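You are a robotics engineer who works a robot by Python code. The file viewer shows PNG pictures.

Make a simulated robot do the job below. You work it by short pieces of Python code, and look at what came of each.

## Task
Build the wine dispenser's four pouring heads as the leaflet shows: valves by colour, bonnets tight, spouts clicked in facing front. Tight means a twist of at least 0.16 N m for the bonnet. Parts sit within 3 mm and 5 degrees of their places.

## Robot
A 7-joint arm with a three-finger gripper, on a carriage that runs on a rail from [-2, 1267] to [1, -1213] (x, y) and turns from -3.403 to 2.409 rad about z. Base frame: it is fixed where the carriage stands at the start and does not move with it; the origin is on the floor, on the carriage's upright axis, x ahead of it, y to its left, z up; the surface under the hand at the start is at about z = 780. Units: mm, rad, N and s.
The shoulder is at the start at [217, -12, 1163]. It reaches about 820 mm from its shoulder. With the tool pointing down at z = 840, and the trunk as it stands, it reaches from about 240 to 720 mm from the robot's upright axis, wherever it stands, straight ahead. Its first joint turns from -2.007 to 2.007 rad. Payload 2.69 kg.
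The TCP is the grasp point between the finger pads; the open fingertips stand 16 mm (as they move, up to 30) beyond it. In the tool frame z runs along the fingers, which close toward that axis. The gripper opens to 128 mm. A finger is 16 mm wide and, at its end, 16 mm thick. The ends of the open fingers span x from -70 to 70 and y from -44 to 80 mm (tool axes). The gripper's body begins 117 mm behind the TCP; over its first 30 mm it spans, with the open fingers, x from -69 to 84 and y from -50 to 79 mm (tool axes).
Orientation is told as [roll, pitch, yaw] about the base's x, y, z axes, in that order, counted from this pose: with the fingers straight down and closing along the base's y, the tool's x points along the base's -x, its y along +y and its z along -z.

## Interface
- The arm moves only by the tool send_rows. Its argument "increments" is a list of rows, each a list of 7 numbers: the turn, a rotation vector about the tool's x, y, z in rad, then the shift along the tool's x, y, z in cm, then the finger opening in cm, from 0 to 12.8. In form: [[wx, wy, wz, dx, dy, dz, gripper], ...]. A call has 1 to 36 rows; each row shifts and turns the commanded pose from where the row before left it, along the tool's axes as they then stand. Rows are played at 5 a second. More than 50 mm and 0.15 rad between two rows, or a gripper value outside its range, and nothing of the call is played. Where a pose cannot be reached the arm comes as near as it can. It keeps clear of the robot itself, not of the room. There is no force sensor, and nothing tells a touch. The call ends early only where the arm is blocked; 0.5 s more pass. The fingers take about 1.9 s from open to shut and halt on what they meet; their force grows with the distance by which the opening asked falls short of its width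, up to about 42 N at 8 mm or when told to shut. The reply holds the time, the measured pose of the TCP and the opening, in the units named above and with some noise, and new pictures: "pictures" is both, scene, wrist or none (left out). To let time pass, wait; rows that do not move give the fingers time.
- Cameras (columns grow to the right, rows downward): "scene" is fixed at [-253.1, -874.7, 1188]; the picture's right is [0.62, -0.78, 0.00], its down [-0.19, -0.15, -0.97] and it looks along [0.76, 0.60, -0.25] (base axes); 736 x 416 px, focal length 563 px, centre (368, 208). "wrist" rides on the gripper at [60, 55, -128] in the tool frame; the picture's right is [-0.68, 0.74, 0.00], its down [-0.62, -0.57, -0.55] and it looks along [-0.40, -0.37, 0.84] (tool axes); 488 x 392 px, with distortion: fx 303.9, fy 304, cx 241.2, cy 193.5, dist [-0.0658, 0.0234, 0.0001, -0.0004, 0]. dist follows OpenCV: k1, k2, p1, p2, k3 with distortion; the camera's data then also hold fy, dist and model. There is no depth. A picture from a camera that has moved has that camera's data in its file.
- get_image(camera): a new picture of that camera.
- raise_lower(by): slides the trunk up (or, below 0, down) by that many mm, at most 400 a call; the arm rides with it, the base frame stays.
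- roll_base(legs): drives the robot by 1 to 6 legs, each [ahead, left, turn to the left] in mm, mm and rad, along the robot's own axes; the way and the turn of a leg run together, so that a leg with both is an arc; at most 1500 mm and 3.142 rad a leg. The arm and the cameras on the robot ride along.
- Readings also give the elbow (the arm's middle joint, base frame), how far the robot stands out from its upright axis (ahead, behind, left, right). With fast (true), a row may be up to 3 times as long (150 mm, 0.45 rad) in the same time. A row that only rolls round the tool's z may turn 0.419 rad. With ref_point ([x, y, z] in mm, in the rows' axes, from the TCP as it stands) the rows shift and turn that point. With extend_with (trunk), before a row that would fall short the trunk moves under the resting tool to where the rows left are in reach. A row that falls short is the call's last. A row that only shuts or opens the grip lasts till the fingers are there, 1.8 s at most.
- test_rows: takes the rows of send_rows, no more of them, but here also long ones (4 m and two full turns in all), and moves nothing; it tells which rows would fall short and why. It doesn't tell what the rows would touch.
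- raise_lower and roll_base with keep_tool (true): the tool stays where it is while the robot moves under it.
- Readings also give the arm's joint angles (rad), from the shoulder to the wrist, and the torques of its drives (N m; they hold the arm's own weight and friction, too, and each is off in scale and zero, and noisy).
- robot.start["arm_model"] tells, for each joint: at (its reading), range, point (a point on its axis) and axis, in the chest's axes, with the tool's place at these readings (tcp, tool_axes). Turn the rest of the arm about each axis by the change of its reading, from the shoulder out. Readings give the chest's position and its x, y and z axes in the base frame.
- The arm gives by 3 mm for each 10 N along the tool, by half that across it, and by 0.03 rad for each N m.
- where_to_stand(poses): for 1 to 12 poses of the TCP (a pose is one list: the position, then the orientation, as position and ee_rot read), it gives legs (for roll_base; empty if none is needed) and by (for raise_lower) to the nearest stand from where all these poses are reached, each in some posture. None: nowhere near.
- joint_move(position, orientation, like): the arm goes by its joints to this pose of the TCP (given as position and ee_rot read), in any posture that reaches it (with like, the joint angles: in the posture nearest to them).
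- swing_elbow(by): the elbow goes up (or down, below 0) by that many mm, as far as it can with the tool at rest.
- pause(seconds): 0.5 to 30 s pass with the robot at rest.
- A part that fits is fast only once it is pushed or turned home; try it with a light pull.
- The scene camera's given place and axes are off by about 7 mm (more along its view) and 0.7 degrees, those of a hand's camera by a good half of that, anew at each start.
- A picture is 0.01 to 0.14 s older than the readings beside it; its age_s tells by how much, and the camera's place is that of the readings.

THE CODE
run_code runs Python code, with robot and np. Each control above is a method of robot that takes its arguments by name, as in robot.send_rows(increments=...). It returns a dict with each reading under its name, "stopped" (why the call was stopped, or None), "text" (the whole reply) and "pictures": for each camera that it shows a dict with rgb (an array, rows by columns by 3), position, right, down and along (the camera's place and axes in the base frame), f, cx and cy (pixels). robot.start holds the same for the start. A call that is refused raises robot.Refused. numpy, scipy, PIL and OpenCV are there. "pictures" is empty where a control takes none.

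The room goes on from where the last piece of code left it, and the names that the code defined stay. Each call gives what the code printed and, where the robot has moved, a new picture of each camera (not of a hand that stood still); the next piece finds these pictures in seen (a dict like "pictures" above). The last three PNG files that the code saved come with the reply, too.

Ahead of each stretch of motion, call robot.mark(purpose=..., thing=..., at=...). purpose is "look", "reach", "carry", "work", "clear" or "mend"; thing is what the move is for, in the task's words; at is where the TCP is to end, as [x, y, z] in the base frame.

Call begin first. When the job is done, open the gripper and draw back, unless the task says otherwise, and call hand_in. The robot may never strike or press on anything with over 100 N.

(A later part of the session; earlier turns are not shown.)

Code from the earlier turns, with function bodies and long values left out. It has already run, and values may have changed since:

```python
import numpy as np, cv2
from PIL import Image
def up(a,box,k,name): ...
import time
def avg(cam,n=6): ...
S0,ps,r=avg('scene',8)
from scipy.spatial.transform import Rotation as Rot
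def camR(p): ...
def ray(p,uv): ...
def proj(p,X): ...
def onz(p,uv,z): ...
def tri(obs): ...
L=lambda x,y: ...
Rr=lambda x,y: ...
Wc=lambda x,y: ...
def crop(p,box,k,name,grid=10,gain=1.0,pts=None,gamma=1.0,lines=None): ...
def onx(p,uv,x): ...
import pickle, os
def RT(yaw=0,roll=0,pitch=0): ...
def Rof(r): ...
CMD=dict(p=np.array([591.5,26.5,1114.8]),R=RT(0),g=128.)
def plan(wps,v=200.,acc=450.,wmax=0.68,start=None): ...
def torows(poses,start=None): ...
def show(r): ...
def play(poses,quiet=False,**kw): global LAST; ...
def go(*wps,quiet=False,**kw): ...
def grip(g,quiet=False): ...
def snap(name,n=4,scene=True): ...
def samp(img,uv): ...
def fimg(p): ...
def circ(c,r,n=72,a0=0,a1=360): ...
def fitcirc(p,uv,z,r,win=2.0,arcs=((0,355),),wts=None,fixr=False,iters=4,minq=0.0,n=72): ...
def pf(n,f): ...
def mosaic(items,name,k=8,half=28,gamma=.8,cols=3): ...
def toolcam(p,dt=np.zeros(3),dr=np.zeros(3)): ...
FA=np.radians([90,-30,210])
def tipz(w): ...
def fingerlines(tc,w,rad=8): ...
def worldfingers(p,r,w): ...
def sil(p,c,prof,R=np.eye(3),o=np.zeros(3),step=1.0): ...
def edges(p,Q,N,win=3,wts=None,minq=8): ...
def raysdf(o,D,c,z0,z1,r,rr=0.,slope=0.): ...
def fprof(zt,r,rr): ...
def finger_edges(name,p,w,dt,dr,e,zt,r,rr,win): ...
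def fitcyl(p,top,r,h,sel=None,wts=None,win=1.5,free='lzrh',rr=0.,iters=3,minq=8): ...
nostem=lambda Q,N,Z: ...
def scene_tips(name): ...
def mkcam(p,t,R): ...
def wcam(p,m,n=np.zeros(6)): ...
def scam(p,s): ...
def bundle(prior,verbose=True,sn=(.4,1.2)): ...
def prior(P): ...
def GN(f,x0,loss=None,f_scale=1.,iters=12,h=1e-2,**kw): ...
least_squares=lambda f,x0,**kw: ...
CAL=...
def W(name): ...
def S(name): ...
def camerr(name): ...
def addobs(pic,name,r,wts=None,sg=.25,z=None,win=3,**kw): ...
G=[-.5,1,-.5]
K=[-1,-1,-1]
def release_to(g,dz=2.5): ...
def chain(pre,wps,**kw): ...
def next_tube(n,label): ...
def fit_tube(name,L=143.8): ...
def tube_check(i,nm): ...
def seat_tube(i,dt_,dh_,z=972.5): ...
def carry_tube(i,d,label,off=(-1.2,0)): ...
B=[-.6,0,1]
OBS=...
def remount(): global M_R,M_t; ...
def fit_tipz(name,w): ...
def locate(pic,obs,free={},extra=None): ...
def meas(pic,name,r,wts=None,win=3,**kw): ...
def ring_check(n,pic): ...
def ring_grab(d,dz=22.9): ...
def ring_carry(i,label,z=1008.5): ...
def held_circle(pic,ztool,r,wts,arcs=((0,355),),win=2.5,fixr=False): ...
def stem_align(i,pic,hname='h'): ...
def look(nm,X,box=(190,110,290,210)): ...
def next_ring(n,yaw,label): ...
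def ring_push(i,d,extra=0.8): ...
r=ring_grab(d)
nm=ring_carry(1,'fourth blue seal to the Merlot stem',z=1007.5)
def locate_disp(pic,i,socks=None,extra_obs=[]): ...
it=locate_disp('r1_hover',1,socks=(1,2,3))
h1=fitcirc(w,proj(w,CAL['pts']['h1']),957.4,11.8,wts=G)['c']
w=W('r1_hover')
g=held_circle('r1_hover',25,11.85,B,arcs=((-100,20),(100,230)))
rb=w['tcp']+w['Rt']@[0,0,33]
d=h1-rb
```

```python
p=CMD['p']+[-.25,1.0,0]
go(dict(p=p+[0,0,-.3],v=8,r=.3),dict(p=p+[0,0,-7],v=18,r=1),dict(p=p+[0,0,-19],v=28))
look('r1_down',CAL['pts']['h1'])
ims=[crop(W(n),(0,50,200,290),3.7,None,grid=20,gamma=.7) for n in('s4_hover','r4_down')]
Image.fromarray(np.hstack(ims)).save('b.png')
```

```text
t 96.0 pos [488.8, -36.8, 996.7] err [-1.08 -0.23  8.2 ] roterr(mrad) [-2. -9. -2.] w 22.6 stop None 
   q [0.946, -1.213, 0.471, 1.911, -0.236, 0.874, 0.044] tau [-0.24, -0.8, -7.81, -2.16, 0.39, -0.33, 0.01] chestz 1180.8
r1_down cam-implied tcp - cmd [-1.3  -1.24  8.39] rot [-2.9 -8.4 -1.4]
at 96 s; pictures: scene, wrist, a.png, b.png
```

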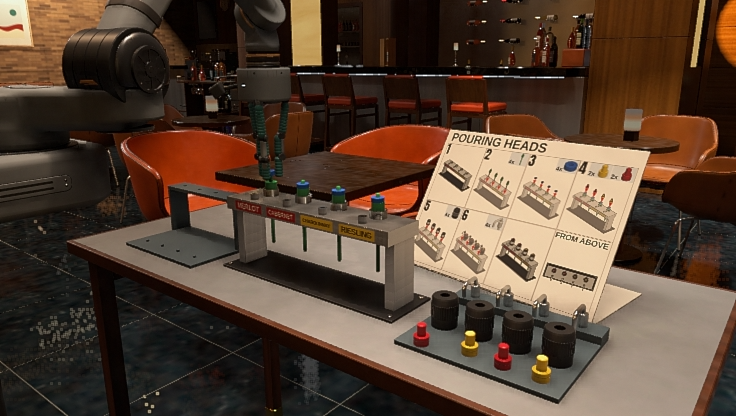

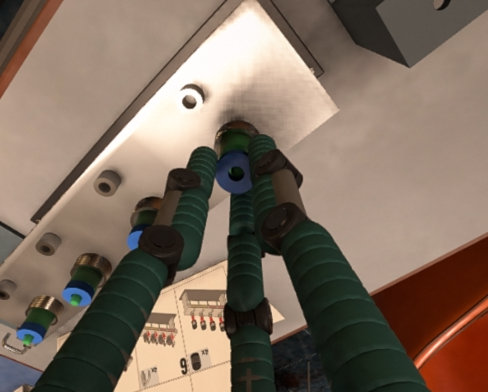

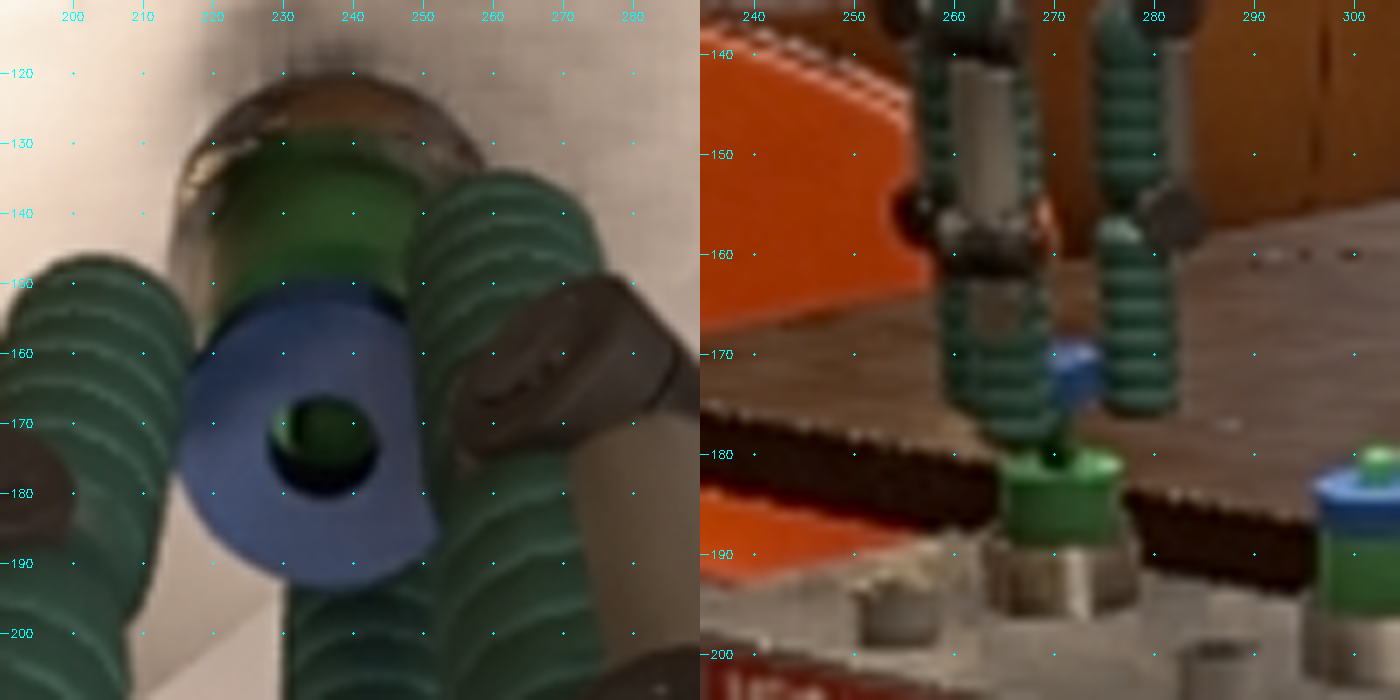

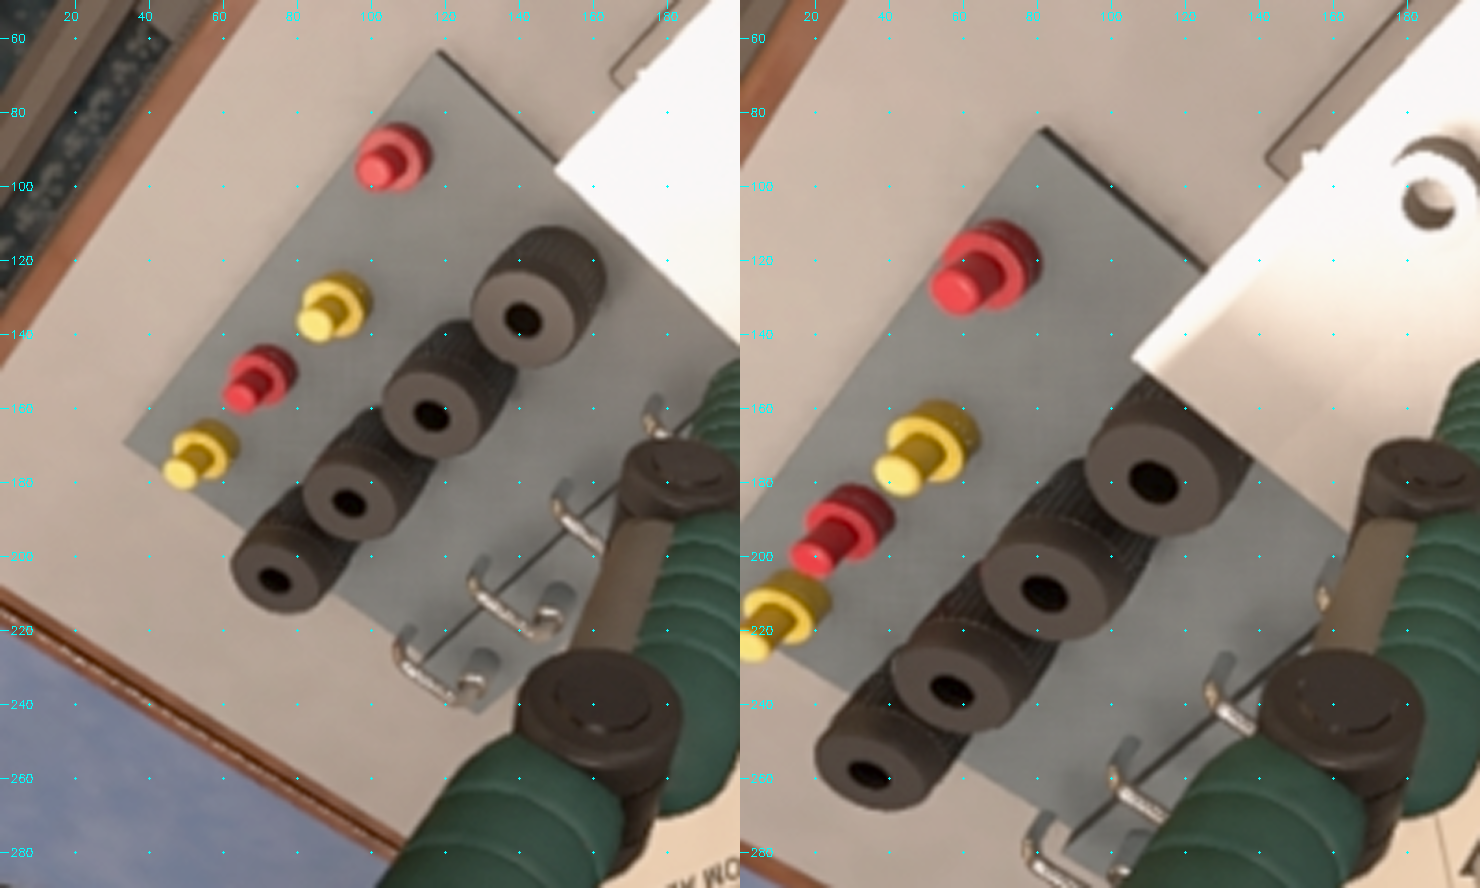

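```python
it=locate_disp('r1_down',1,socks=(1,2,3))
def fit_ring3d(pic,x0):
    w=W(pic);x=np.array(x0,float);img=fimg(w)
    def fr(x): return Rot.from_rotvec([x[3]/100,x[4]/100,0]).as_matrix(),x[:3]
    sets=[(0,11.9,((200,350),),B),(0,11.9,((100,170),),B),(0,4.25,((0,355),),[.3,0,-1]),(-8,11.9,((110,180),),[0,-.8,1])]
    for win in (4,2,1.5):
        R,o=fr(x);Es=[]
        for z,r,arcs,wt in sets:
            P=np.vstack([circ([0,0,z],r,max(6,int((b-a)/5)),a,b) for a,b in arcs]);Q=proj(w,P@R.T+o);N=Q-proj(w,R@[0,0,z]+o);N/=np.linalg.norm(N,axis=1)[:,None]
            E,ok=edges(w,Q,N,win,wt,minq=4);Es.append(E[ok])
        def f(x):
            R,o=fr(x);out=[]
            for (z,r,_,_),E in zip(sets,Es):
                oo=R.T@(w['position']-o);D=ray(w,E)@R;X=oo+D*((z-oo[2])/D[:,2])[:,None];out.append((np.hypot(X[:,0],X[:,1])-r)/.15)
            ot=w['Rt'].T@(o-4*R[:,2]-w['tcp'])
            return np.r_[np.concatenate(out),ot[:2]/.3]
        x=GN(f,x,loss='s').x
    R,o=fr(x);print('ring top',o,'normal',R[:,2],'tilt deg',np.degrees(np.arccos(R[2,2])),'bottom',o-8*R[:,2],'in tool',w['Rt'].T@(o-w['tcp']))
    ls=[proj(w,circ([0,0,z],r)@R.T+o) for z,r in((0,11.9),(0,4.25),(-8,11.9))]+[proj(w,circ([h1[0],h1[1],972.4],3))]
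    a=crop(w,(205,135,265,200),11,None,pts=np.vstack(Es),gamma=.6,lines=ls);s=S(pic)
    ls=[proj(s,circ([0,0,z],r)@R.T+o) for z,r in((0,11.9),(-8,11.9))]
    b=crop(s,(250,152,295,197),16,None,gamma=.7,lines=ls)
    Image.fromarray(np.hstack([a,b[:len(a)]])).save('a.png');return R,o
w=W('r1_down');print(w['tcp'])
Rr_,o_=fit_ring3d('r1_down',np.r_[w['tcp']+w['Rt']@[0,0,19],-8,-8])
```

```text
base1 c [490.55 -38.53 929.56] r 15.90 uv [237.6  141.85] med 0.05 26
 sock1 c [447.48 -38.85 941.35] r 4.21 uv [188.9  101.63] med 0.04 71
 sock2 c [ 447.67 -129.33  941.36] r 4.25 uv [104.11 187.17] med 0.04 71
 sock3 c [ 447.93 -219.48  941.33] r 3.99 uv [ 44.77 248.54] med 0.06 71
 locate r1_down res [-0.5  0.3  0.2 -0.3  0.7 -0.8 -0.2 -0.3] true-cmd [-1.52 -0.44  7.74] rot [-2.2 -8.7 -2. ]
[488.35 -37.   996.24]
ring top [488.05 -36.58 977.27] normal [-0.15  0.12  0.98] tilt deg 11.351306735408793 bottom [489.27 -37.58 969.43] in tool [ 0.47  0.46 18.97]
at 96 s; pictures: a.png
```

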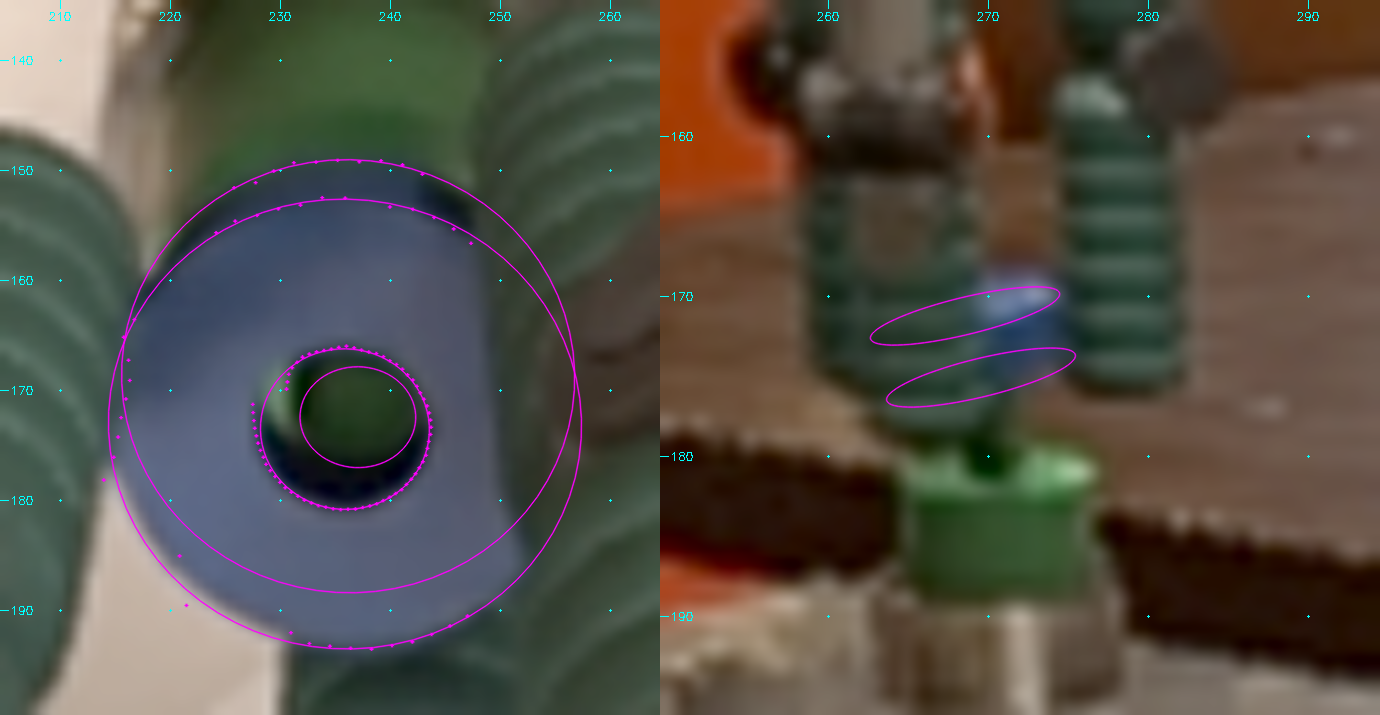

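```python
robot.mark(purpose='mend',thing='fourth blue seal, tilted on its stem',at=[490,-37.5,996])
p=CMD['p'].copy();R=CMD['R']
play([(p+[0,-.2,4.5],R,17.),(p+[0,-.3,7.7],R,17.),(p+[0,-.3,7.7],R,17.),(p+[0,-.3,7.7],R,29.)])
look('r1_loose',CAL['pts']['h1'])
```

```text
t 97.0 pos [488.9, -37.2, 996.8] err [-0.98 -0.33  0.6 ] roterr(mrad) [-1. -3. -2.] w 27.9 stop None 
   q [0.941, -1.204, 0.469, 1.906, -0.237, 0.892, 0.031] tau [-0.34, -0.58, -15.32, -4.02, -0.04, 0.07, 0.08] chestz 1179.9
r1_loose cam-implied tcp - cmd [0.45 0.12 1.73] rot [-0.5 -1.4 -0.5]
at 97 s; pictures: scene, wrist, a.png
```

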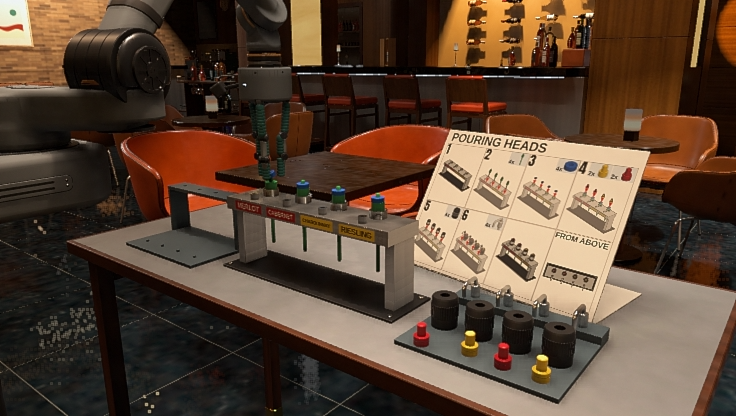

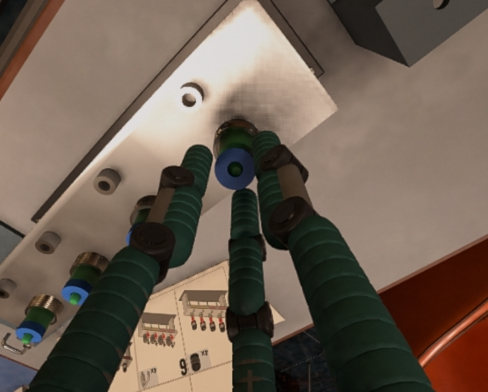

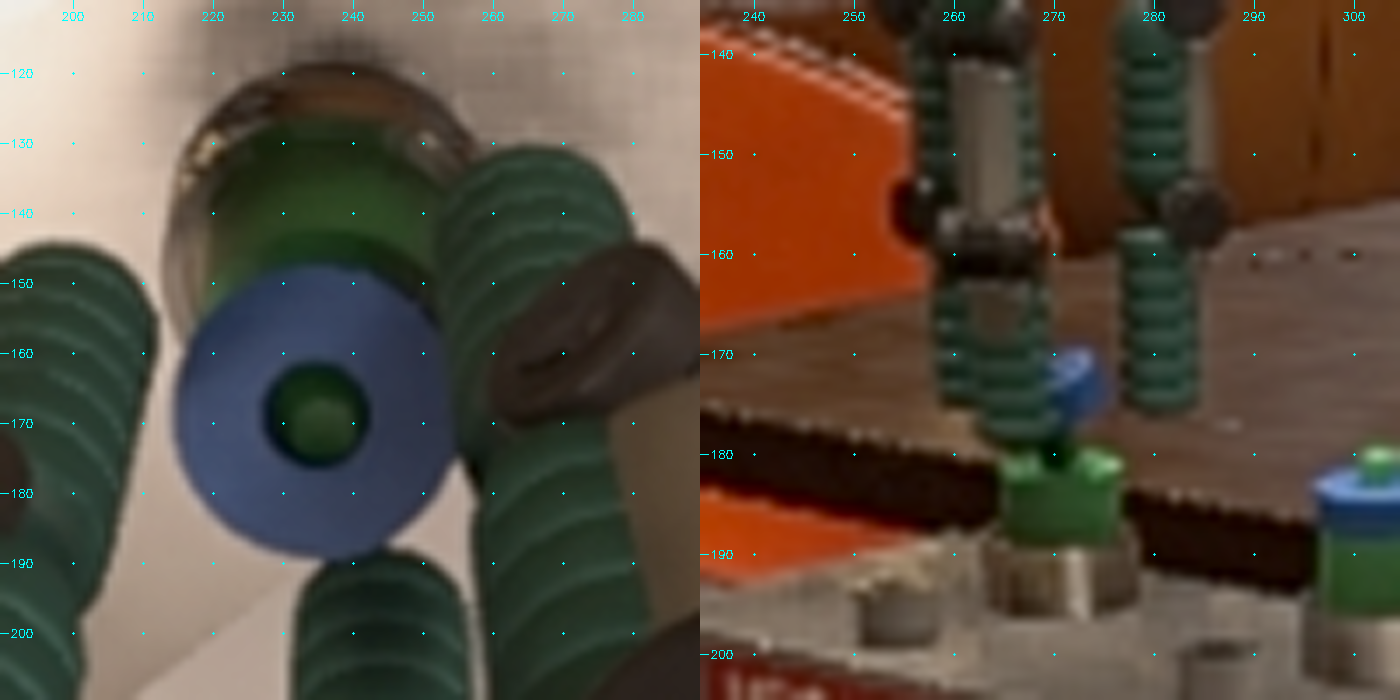

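```python
snap('r1_loose');it=locate_disp('r1_loose',1,socks=(1,2,3))
w=W('r1_loose');print(w['tcp'])
def fit_ring3d(pic,x0,sets):
    w=W(pic);x=np.array(x0,float)
    def fr(x): return Rot.from_rotvec([x[3]/100,x[4]/100,0]).as_matrix(),x[:3]
    for win in (4,2,1.5):
        R,o=fr(x);Es=[]
        for z,r,arcs,wt in sets:
            P=np.vstack([circ([0,0,z],r,max(6,int((b-a)/5)),a,b) for a,b in arcs]);Q=proj(w,P@R.T+o);N=Q-proj(w,R@[0,0,z]+o);N/=np.linalg.norm(N,axis=1)[:,None]
            E,ok=edges(w,Q,N,win,wt,minq=4);Es.append(E[ok])
        def f(x):
            R,o=fr(x);out=[]
            for (z,r,_,_),E in zip(sets,Es):
                oo=R.T@(w['position']-o);D=ray(w,E)@R;X=oo+D*((z-oo[2])/D[:,2])[:,None];out.append((np.hypot(X[:,0],X[:,1])-r)/.15)
            return np.r_[np.concatenate(out),(x[3:]-x0[3:])/10]
        x=GN(f,x,loss='s').x
    R,o=fr(x);print('ring top',o,'normal',R[:,2],'tilt deg',np.degrees(np.arccos(R[2,2])),'bottom',o-8*R[:,2])
    ls=[proj(w,circ([0,0,z],r)@R.T+o) for z,r in((0,11.9),(0,4.25),(-8,11.9))]+[proj(w,circ([h1[0],h1[1],972.4],3))]
    a=crop(w,(205,135,265,200),11,None,pts=np.vstack(Es),gamma=.6,lines=ls);s=S(pic)
    ls=[proj(s,circ([0,0,z],r)@R.T+o) for z,r in((0,11.9),(-8,11.9))]
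    b=crop(s,(250,152,295,197),16,None,gamma=.7,lines=ls)
    Image.fromarray(np.hstack([a,b[:len(a)]])).save('a.png');return R,o
Rr_,o_=fit_ring3d('r1_loose',np.array([486.5,-35.3,976,-30,-33]),[(0,11.9,((80,380),),B),(0,4.25,((0,355),),[.3,0,-1])])
P=np.vstack([circ([0,0,z],11.9) for z in (0,-4,-8)])@Rr_.T+o_;print('highest',P[P[:,2].argmax()],'lowest',P[P[:,2].argmin()])
for a in FA:
    c=w['tcp']+w['Rt']@np.array([22.6*np.cos(a),22.6*np.sin(a),25]);print('gap',np.linalg.norm(P[:,:2]-c[:2],axis=1).min()-7.9)
```

```text
base1 c [491.12 -37.19 929.56] r 15.90 uv [237.03 140.45] med 0.06 26
 sock1 c [448.   -37.54 941.35] r 4.17 uv [188.35  99.81] med 0.07 71
 sock2 c [ 448.18 -128.04  941.36] r 4.20 uv [103.69 185.43] med 0.04 71
 sock3 c [ 448.44 -218.25  941.33] r 4.13 uv [ 44.25 247.09] med 0.06 71
 locate r1_loose res [-0.7  0.5  0.2 -0.2  0.6 -0.4 -0.  -0.1] true-cmd [-0.31 -0.39  0.84] rot [-0.6 -2.2 -1.3]
[489.57 -37.26 997.04]
ring top [486.76 -35.45 977.58] normal [-0.34  0.02  0.94] tilt deg 19.767369962464226 bottom [489.46 -35.62 970.05]
highest [497.92 -36.46 981.6 ] lowest [478.27 -35.14 966.02]
gap 1.1224823519129057
gap 1.836964865611428
gap 4.354971208281809
at 97 s; pictures: a.png
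```

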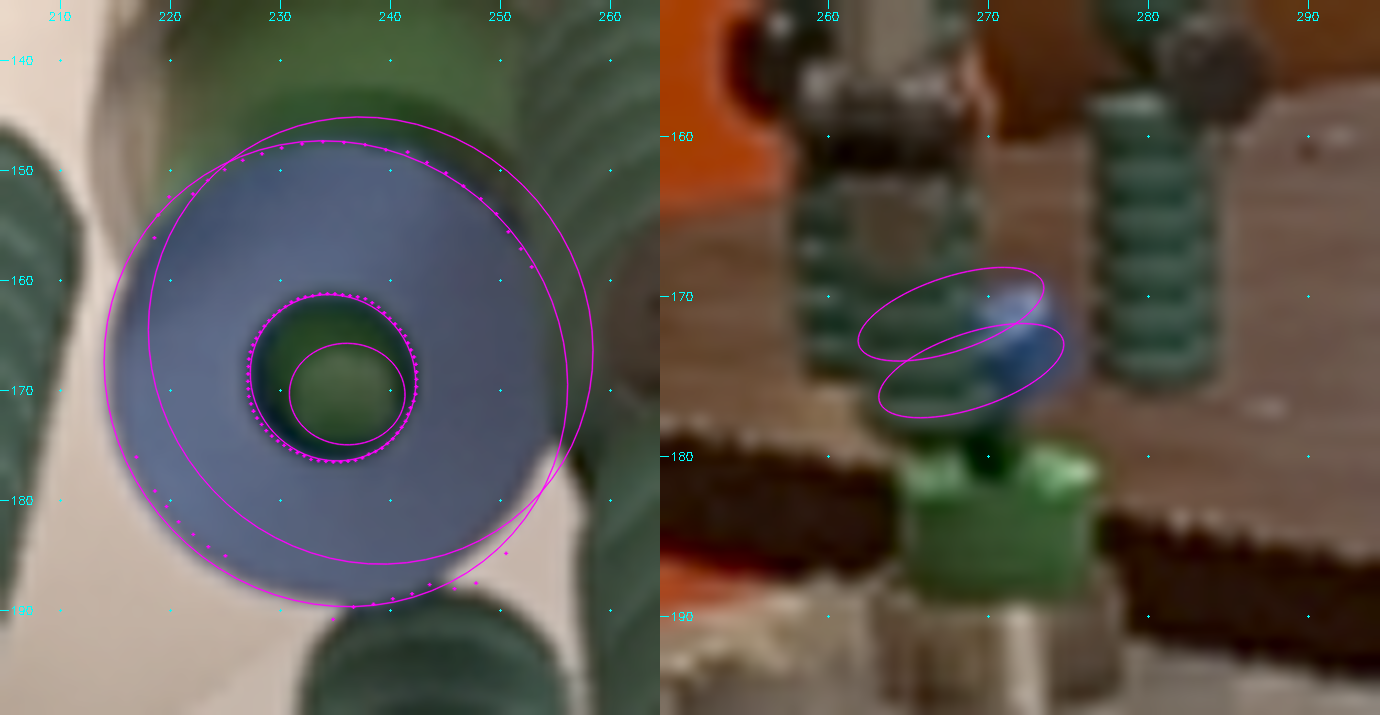

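```python
p=CMD['p']+[-1.1,.8,0];R=CMD['R']
play([(p,R,29.),(p,R,20.),(p,R,20.)])
look('r1_regrip',CAL['pts']['h1'],box=(205,135,265,195))
it=locate_disp('r1_regrip',1,socks=(1,2,3));print(W('r1_regrip')['tcp'])
```

```text
t 97.9 pos [488.0, -37.1, 996.2] err [-0.78 -1.03  0.  ] roterr(mrad) [-1. -3. -2.] w 23.5 stop None 
   q [0.941, -1.206, 0.466, 1.909, -0.237, 0.89, 0.035] tau [-0.17, -0.39, -14.61, -4.25, 0.06, -0.02, 0.04] chestz 1179.9
r1_regrip cam-implied tcp - cmd [ 0.03 -0.78  0.9 ] rot [-2.  -2.8 -2.4]
 base1 c [490.44 -37.89 929.56] r 15.90 uv [237.23 142.11] med 0.06 26
 sock1 c [447.47 -38.03 941.35] r 4.18 uv [188.82 101.75] med 0.05 71
 sock2 c [ 447.49 -128.    941.36] r 4.20 uv [104.5  186.67] med 0.04 71
 sock3 c [ 447.59 -217.8   941.33] r 3.99 uv [ 45.2  247.87] med 0.05 71
 locate r1_regrip res [ 0.2 -0.3  0.2 -0.3  0.2  0.1 -0.3  0.7] true-cmd [-0.2  -0.58  0.69] rot [-1.8 -2.9 -2.1]
[488.58 -36.64 996.89]
at 98 s; pictures: scene, wrist, a.png
```

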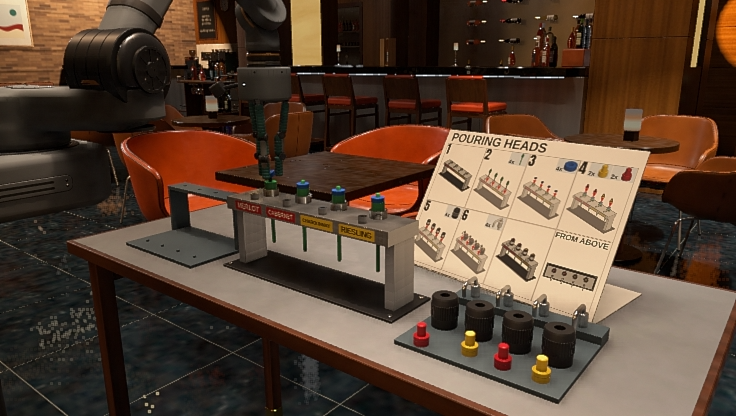

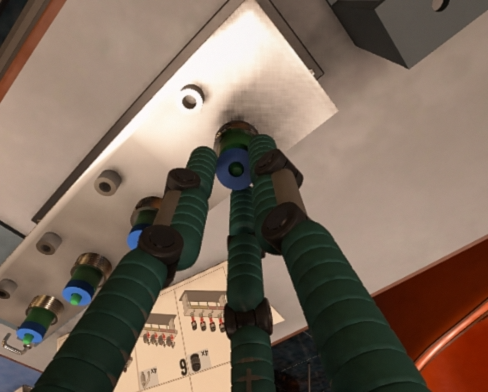

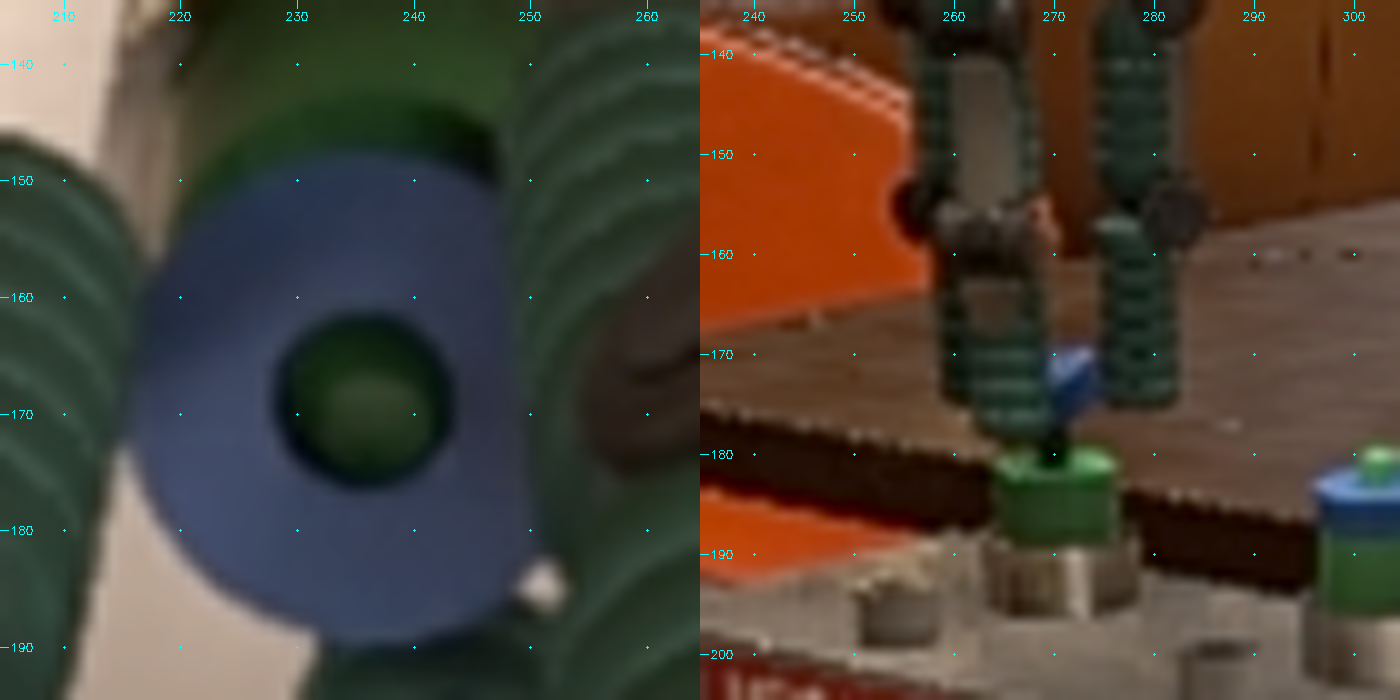

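```python
w=W('r1_regrip');off=w['tcp']-CMD['p']
piv=np.array([489.5,-37.1,969.9])-off;end=np.array([489.9,-37.4,967.3])-off
az=np.radians(141);n=np.array([np.cos(az)*np.sin(np.radians(26)),np.sin(az)*np.sin(np.radians(26)),np.cos(np.radians(26))])
ax=np.cross(n,[0,0,1]);ax=ax/np.linalg.norm(ax)*np.radians(26)
ps=[];p0=CMD['p'].copy();Rs=CMD['R'].copy()
for t,u in [(.08,0),(.25,0),(.45,0),(.65,0),(.85,.1),(.97,.3),(1,.65),(1,1)]:
    Q=Rot.from_rotvec(ax*t).as_matrix();c=piv+(end-piv)*[t,t,u];ps.append((c+Q@(p0-piv),Q@Rs,20.))
print(robot.test_rows(increments=torows(ps))['text'])
play(ps)
look('r1_level',CAL['pts']['h1'],box=(195,125,275,205))
```

```text
every row is in reach
t 99.8 pos [497.9, -44.4, 992.1] err [-0.55 -0.52  0.79] roterr(mrad) [-2.  1.  4.] w 23.5 stop None 
   q [0.815, -0.799, 0.759, 1.496, -0.154, 1.506, -0.595] tau [-0.13, -0.74, -18.19, -3.77, 0.62, 0.79, 0.1] chestz 1179.9
r1_level cam-implied tcp - cmd [-0.87 -1.26  1.9 ] rot [-1.4  1.5  2.5]
at 100 s; pictures: scene, wrist, a.png
```

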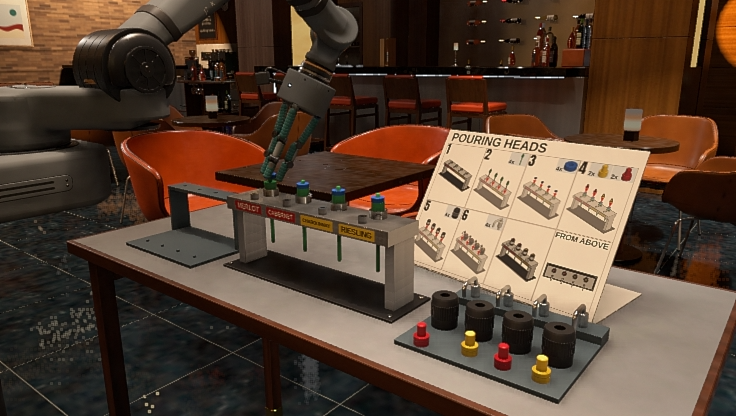

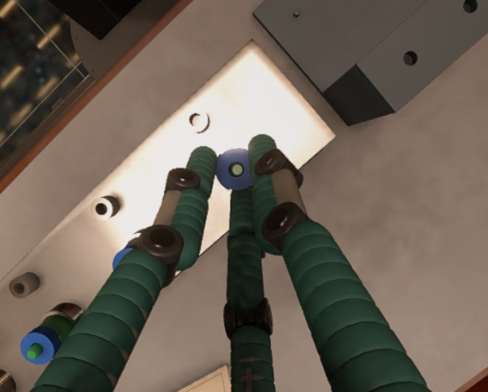

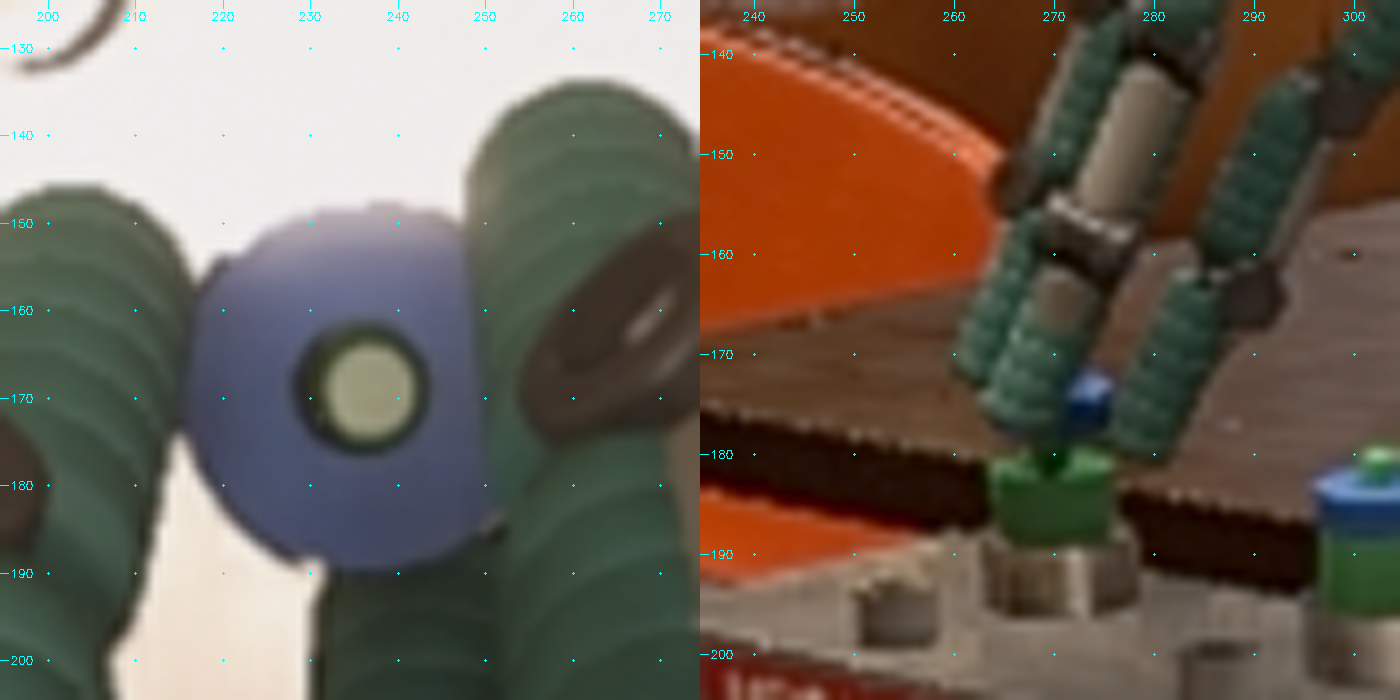

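```python
p=CMD['p']+[0,0,-2];R=CMD['R']
play([(p,R,20.),(p,R,20.),(p,R,36.)])
time.sleep(.3)
look('r1_drop',CAL['pts']['h1'],box=(195,125,275,205))
```

```text
t 101.0 pos [498.2, -44.0, 991.7] err [-0.25 -0.12  2.39] roterr(mrad) [-1.  1.  2.] w 35.6 stop None 
   q [0.815, -0.799, 0.763, 1.497, -0.15, 1.499, -0.592] tau [-0.1, -0.37, -17.99, -3.95, 0.63, 0.88, 0.05] chestz 1179.9
r1_drop cam-implied tcp - cmd [-1.35  0.35  0.6 ] rot [-1.2  1.9  1.2]
at 101 s; pictures: scene, wrist, a.png
```

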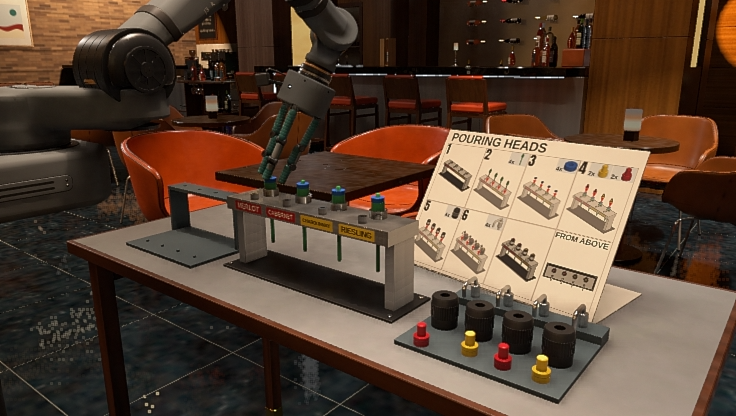

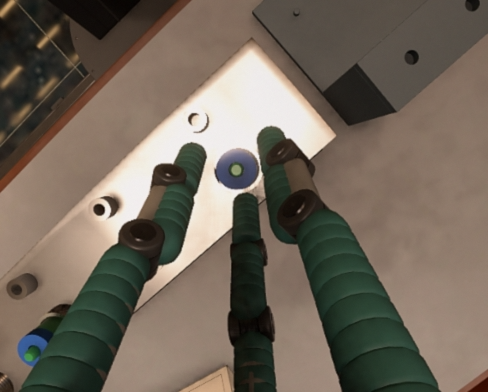

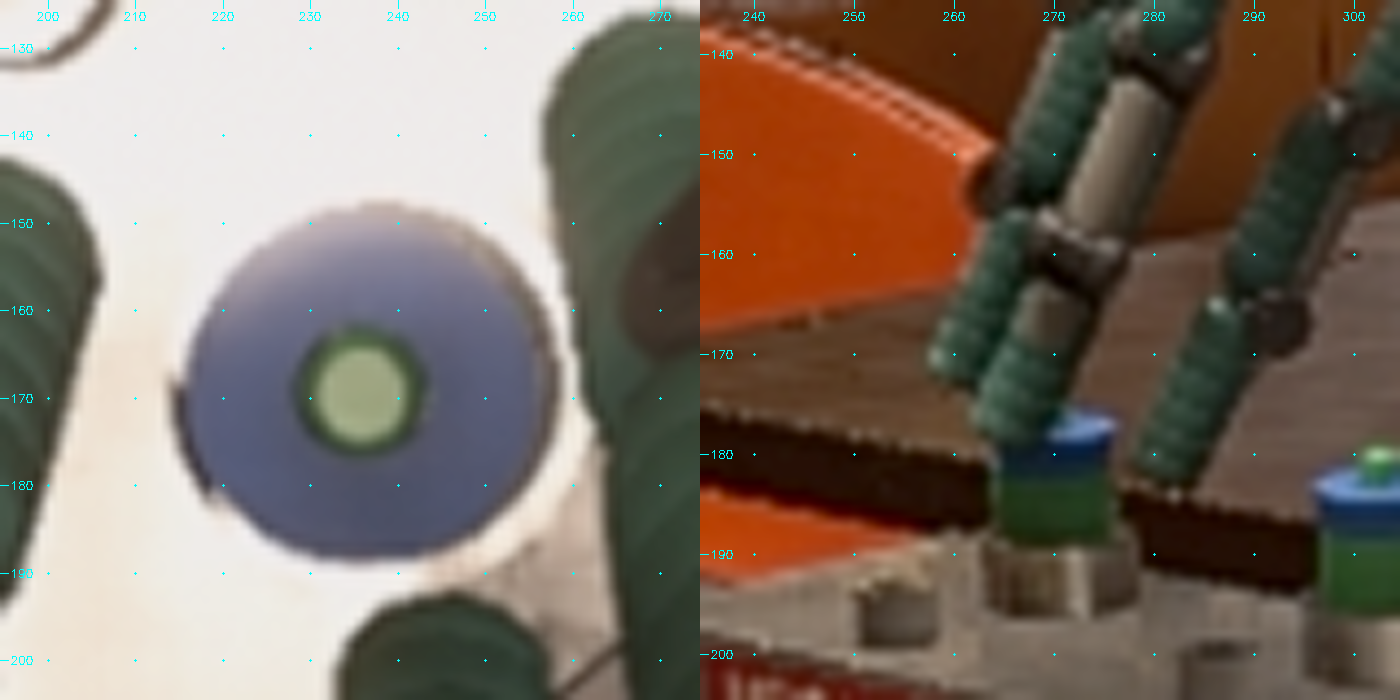

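```python
Sc=scam(S0,CAL['s']);w=W('r4_hover');w4=W('s4_hover')
vs={'v1':((421.7,323.8),(100.7,96.2)),'v2':((469.7,333),(84.5,137.7)),'v3':((503.3,345),(64.3,157.3)),'v4':((541.7,357.3),(48.2,177.5))}
for n,(a,b) in vs.items(): CAL['pts'][n],r_=tri([(Sc,a),(w4,b)]);print(n,CAL['pts'][n],r_)
bs={'b1':((444.5,294.3),(141,136)),'b2':((479.3,304.3),(116,162)),'b3':((518.2,315.3),(93.8,185.5)),'b4':((559.3,327),(73.7,206.3))}
for n,(a,b) in bs.items(): CAL['pts'][n],r_=tri([(Sc,a),(w4,b)]);print(n,CAL['pts'][n],r_)
it=[]
for n in bs:
    f=fitcirc(Sc,bs[n][0],CAL['pts'][n][2],7.5,wts=K,win=1.5);pf(n,f);OBS.append(('S',n,f['uv'],.25));it.append((Sc,f['uv'],[f['line']]))
    for p_ in('s4_hover','s4_in','r4_hover','r4_down'): it.append(addobs(p_,n,7.5,K,win=3))
mosaic(it,'a.png',k=7,half=18,cols=5)
```

```text
v1 [ 385.65 -467.52  818.74] [array([-0.21,  0.07]), array([0.  , 0.25])]
v2 [ 403.83 -536.7   818.93] [array([ 0.26, -0.12]), array([ 0.01, -0.27])]
v3 [ 400.25 -588.87  819.07] [array([-0.02,  0.01]), array([-0.  ,  0.02])]
v4 [ 401.13 -641.78  818.79] [array([-0.08,  0.05]), array([-0.01,  0.08])]
b1 [ 458.61 -461.95  838.57] [array([ 0.06, -0.03]), array([ 0.  , -0.07])]
b2 [ 458.67 -521.86  838.67] [array([ 0.16, -0.08]), array([ 0.01, -0.18])]
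b3 [ 459.27 -582.53  838.34] [array([-0.06,  0.04]), array([-0.01,  0.07])]
b4 [ 458.95 -641.82  838.63] [array([-0.07,  0.05]), array([-0.01,  0.07])]
b1 c [ 457.86 -462.66  838.57] r 7.23 uv [444.7  294.54] med 0.13 71
s4_hover b1 c [ 458.77 -462.22  838.57] r 7.22 uv [140.98 136.13] med 0.07 71
s4_in b1 c [ 458.36 -461.46  838.57] r 7.32 uv [133.35 147.99] med 0.06 71
r4_hover b1 c [ 458.69 -462.22  838.57] r 7.39 uv [118.44 169.51] med 0.05 71
r4_down b1 c [ 458.05 -461.63  838.57] r 7.34 uv [111.39 179.99] med 0.06 71
b2 c [ 457.84 -522.55  838.67] r 7.08 uv [479.62 304.52] med 0.15 71
s4_hover b2 c [ 459.07 -521.99  838.67] r 7.21 uv [116.19 162.06] med 0.07 71
s4_in b2 c [ 458.49 -521.03  838.67] r 7.27 uv [106.94 175.39] med 0.07 71
r4_hover b2 c [ 458.81 -522.03  838.67] r 7.37 uv [ 89.74 199.06] med 0.06 71
r4_down b2 c [ 458.1  -521.09  838.67] r 7.34 uv [ 81.98 210.07] med 0.06 71
b3 c [ 459.07 -582.49  838.34] r 7.03 uv [518.05 315.38] med 0.15 71
s4_hover b3 c [ 459.57 -582.38  838.34] r 7.14 uv [ 94.01 185.63] med 0.08 71
s4_in b3 c [ 458.87 -581.2   838.34] r 7.26 uv [ 83.62 200.04] med 0.08 71
r4_hover b3 c [ 459.41 -582.43  838.34] r 7.27 uv [ 65.05 225.2 ] med 0.08 71
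r4_down b3 c [ 458.66 -581.19  838.34] r 7.28 uv [ 56.85 236.52] med 0.09 71
b4 c [ 458.6  -642.17  838.63] r 7.13 uv [559.39 327.22] med 0.15 71
s4_hover b4 c [ 459.27 -641.92  838.63] r 7.14 uv [ 73.83 206.53] med 0.09 71
s4_in b4 c [ 458.47 -640.33  838.63] r 7.26 uv [ 62.62 221.63] med 0.08 71
r4_hover b4 c [ 458.98 -641.84  838.63] r 7.30 uv [ 42.89 247.69] med 0.09 71
r4_down b4 c [ 458.19 -640.14  838.63] r 7.20 uv [ 34.43 259.1 ] med 0.10 71
at 101 s; pictures: a.png
```

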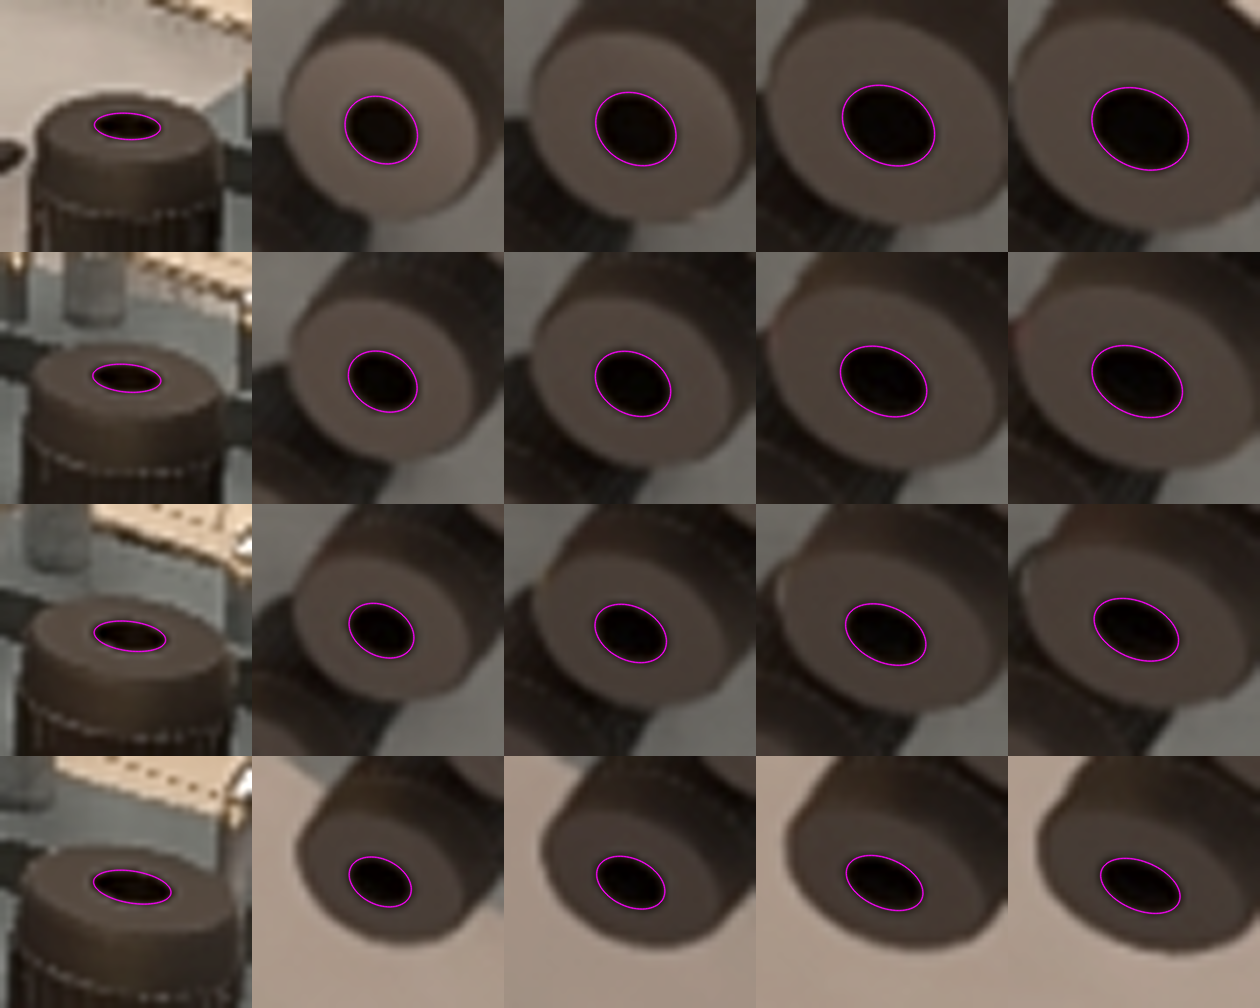

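```python
it=[]
for n in vs:
    X=CAL['pts'][n]
    f=fitcyl(Sc,X,6.8,17,free='lzr',sel=lambda Q,N,Z:(Z>-13));g=fitcyl(Sc,X-[0,0,18],11.9,14,free='lzrh',sel=lambda Q,N,Z:~((N[:,1]<0)&(np.abs(Q[:,0]-Q[:,0].mean())<5.5)))
    print(n,'top',f['c'],f['r'],'base',g['c'],g['r'],g['h']);it.append((Sc,g['uv'],[f['line'],g['line']]))
w=W('r4_down')
for n in('v1','v2','v3'):
    X=CAL['pts'][n];f=fitcyl(w,X,6.8,17,free='ldr',sel=lambda Q,N,Z:(Z>-8),win=2.5);g=fitcyl(w,X-[0,0,18],11.9,14,free='ldr',sel=lambda Q,N,Z:Z<-1,win=2.5)
    print(n,'top',f['c'],f['r'],'base',g['c'],g['r'],g['h']);it.append((w,g['uv'],[f['line'],g['line']]))
X=CAL['pts']['b4'];prof=[(0,18.5),(-2,20),(-14,20.5),(-14.1,21.2),(-40,21.2),(-40.1,20),(-51.4,20)]
it.append((Sc,proj(Sc,X-[0,0,25]),[proj(Sc,circ(X+[0,0,z],r)) for z,r in prof]))
mosaic(it,'a.png',k=7,half=26,cols=4)
crop(W('s4_in'),(85,150,200,260),9,'b.png',gamma=.7)
crop(W('r4_hover'),(55,185,175,295),9,'c.png',gamma=.7)
r=robot.where_to_stand(poses=[[490,-37,1030,0,0,0],[401,-642,830,0,0,0],[530,-642,835,0,0,0],[386,-467,830,0,0,0],[447,-307,990,0,0,0]]);print(r['text'])
```

```text
v1 top [ 385.4  -467.13  819.18] 6.513191399284953 base [ 385.41 -467.15  801.79] 11.317948665788727 17.477929581248997
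v2 top [ 403.81 -536.66  819.53] 6.784073413222051 base [ 403.73 -536.51  802.81] 11.420996587263028 14.835395321254676
v3 top [ 400.36 -589.13  819.2 ] 6.829491452473662 base [ 400.25 -588.88  802.19] 11.41495005562125 14.528299841232958
v4 top [ 401.34 -642.38  819.21] 7.02056540275709 base [ 401.24 -642.1   803.19] 11.369993699989882 15.244081430946462
v1 top [ 384.79 -466.77  818.74] 6.720652975802384 base [ 384.47 -467.89  800.74] 11.657697750247463 14.0
v2 top [ 403.21 -535.78  818.93] 6.517847624207691 base [ 403.28 -536.43  800.93] 11.432930577099249 14.0
v3 top [ 399.2  -587.88  819.07] 6.651397445793013 base [ 399.02 -589.05  801.07] 11.43932073594006 14.0
legs: [[0.3, -223.8, 0.0]]
by: 0.0
at 101 s; pictures: scene, wrist, a.png, b.png, c.png
```

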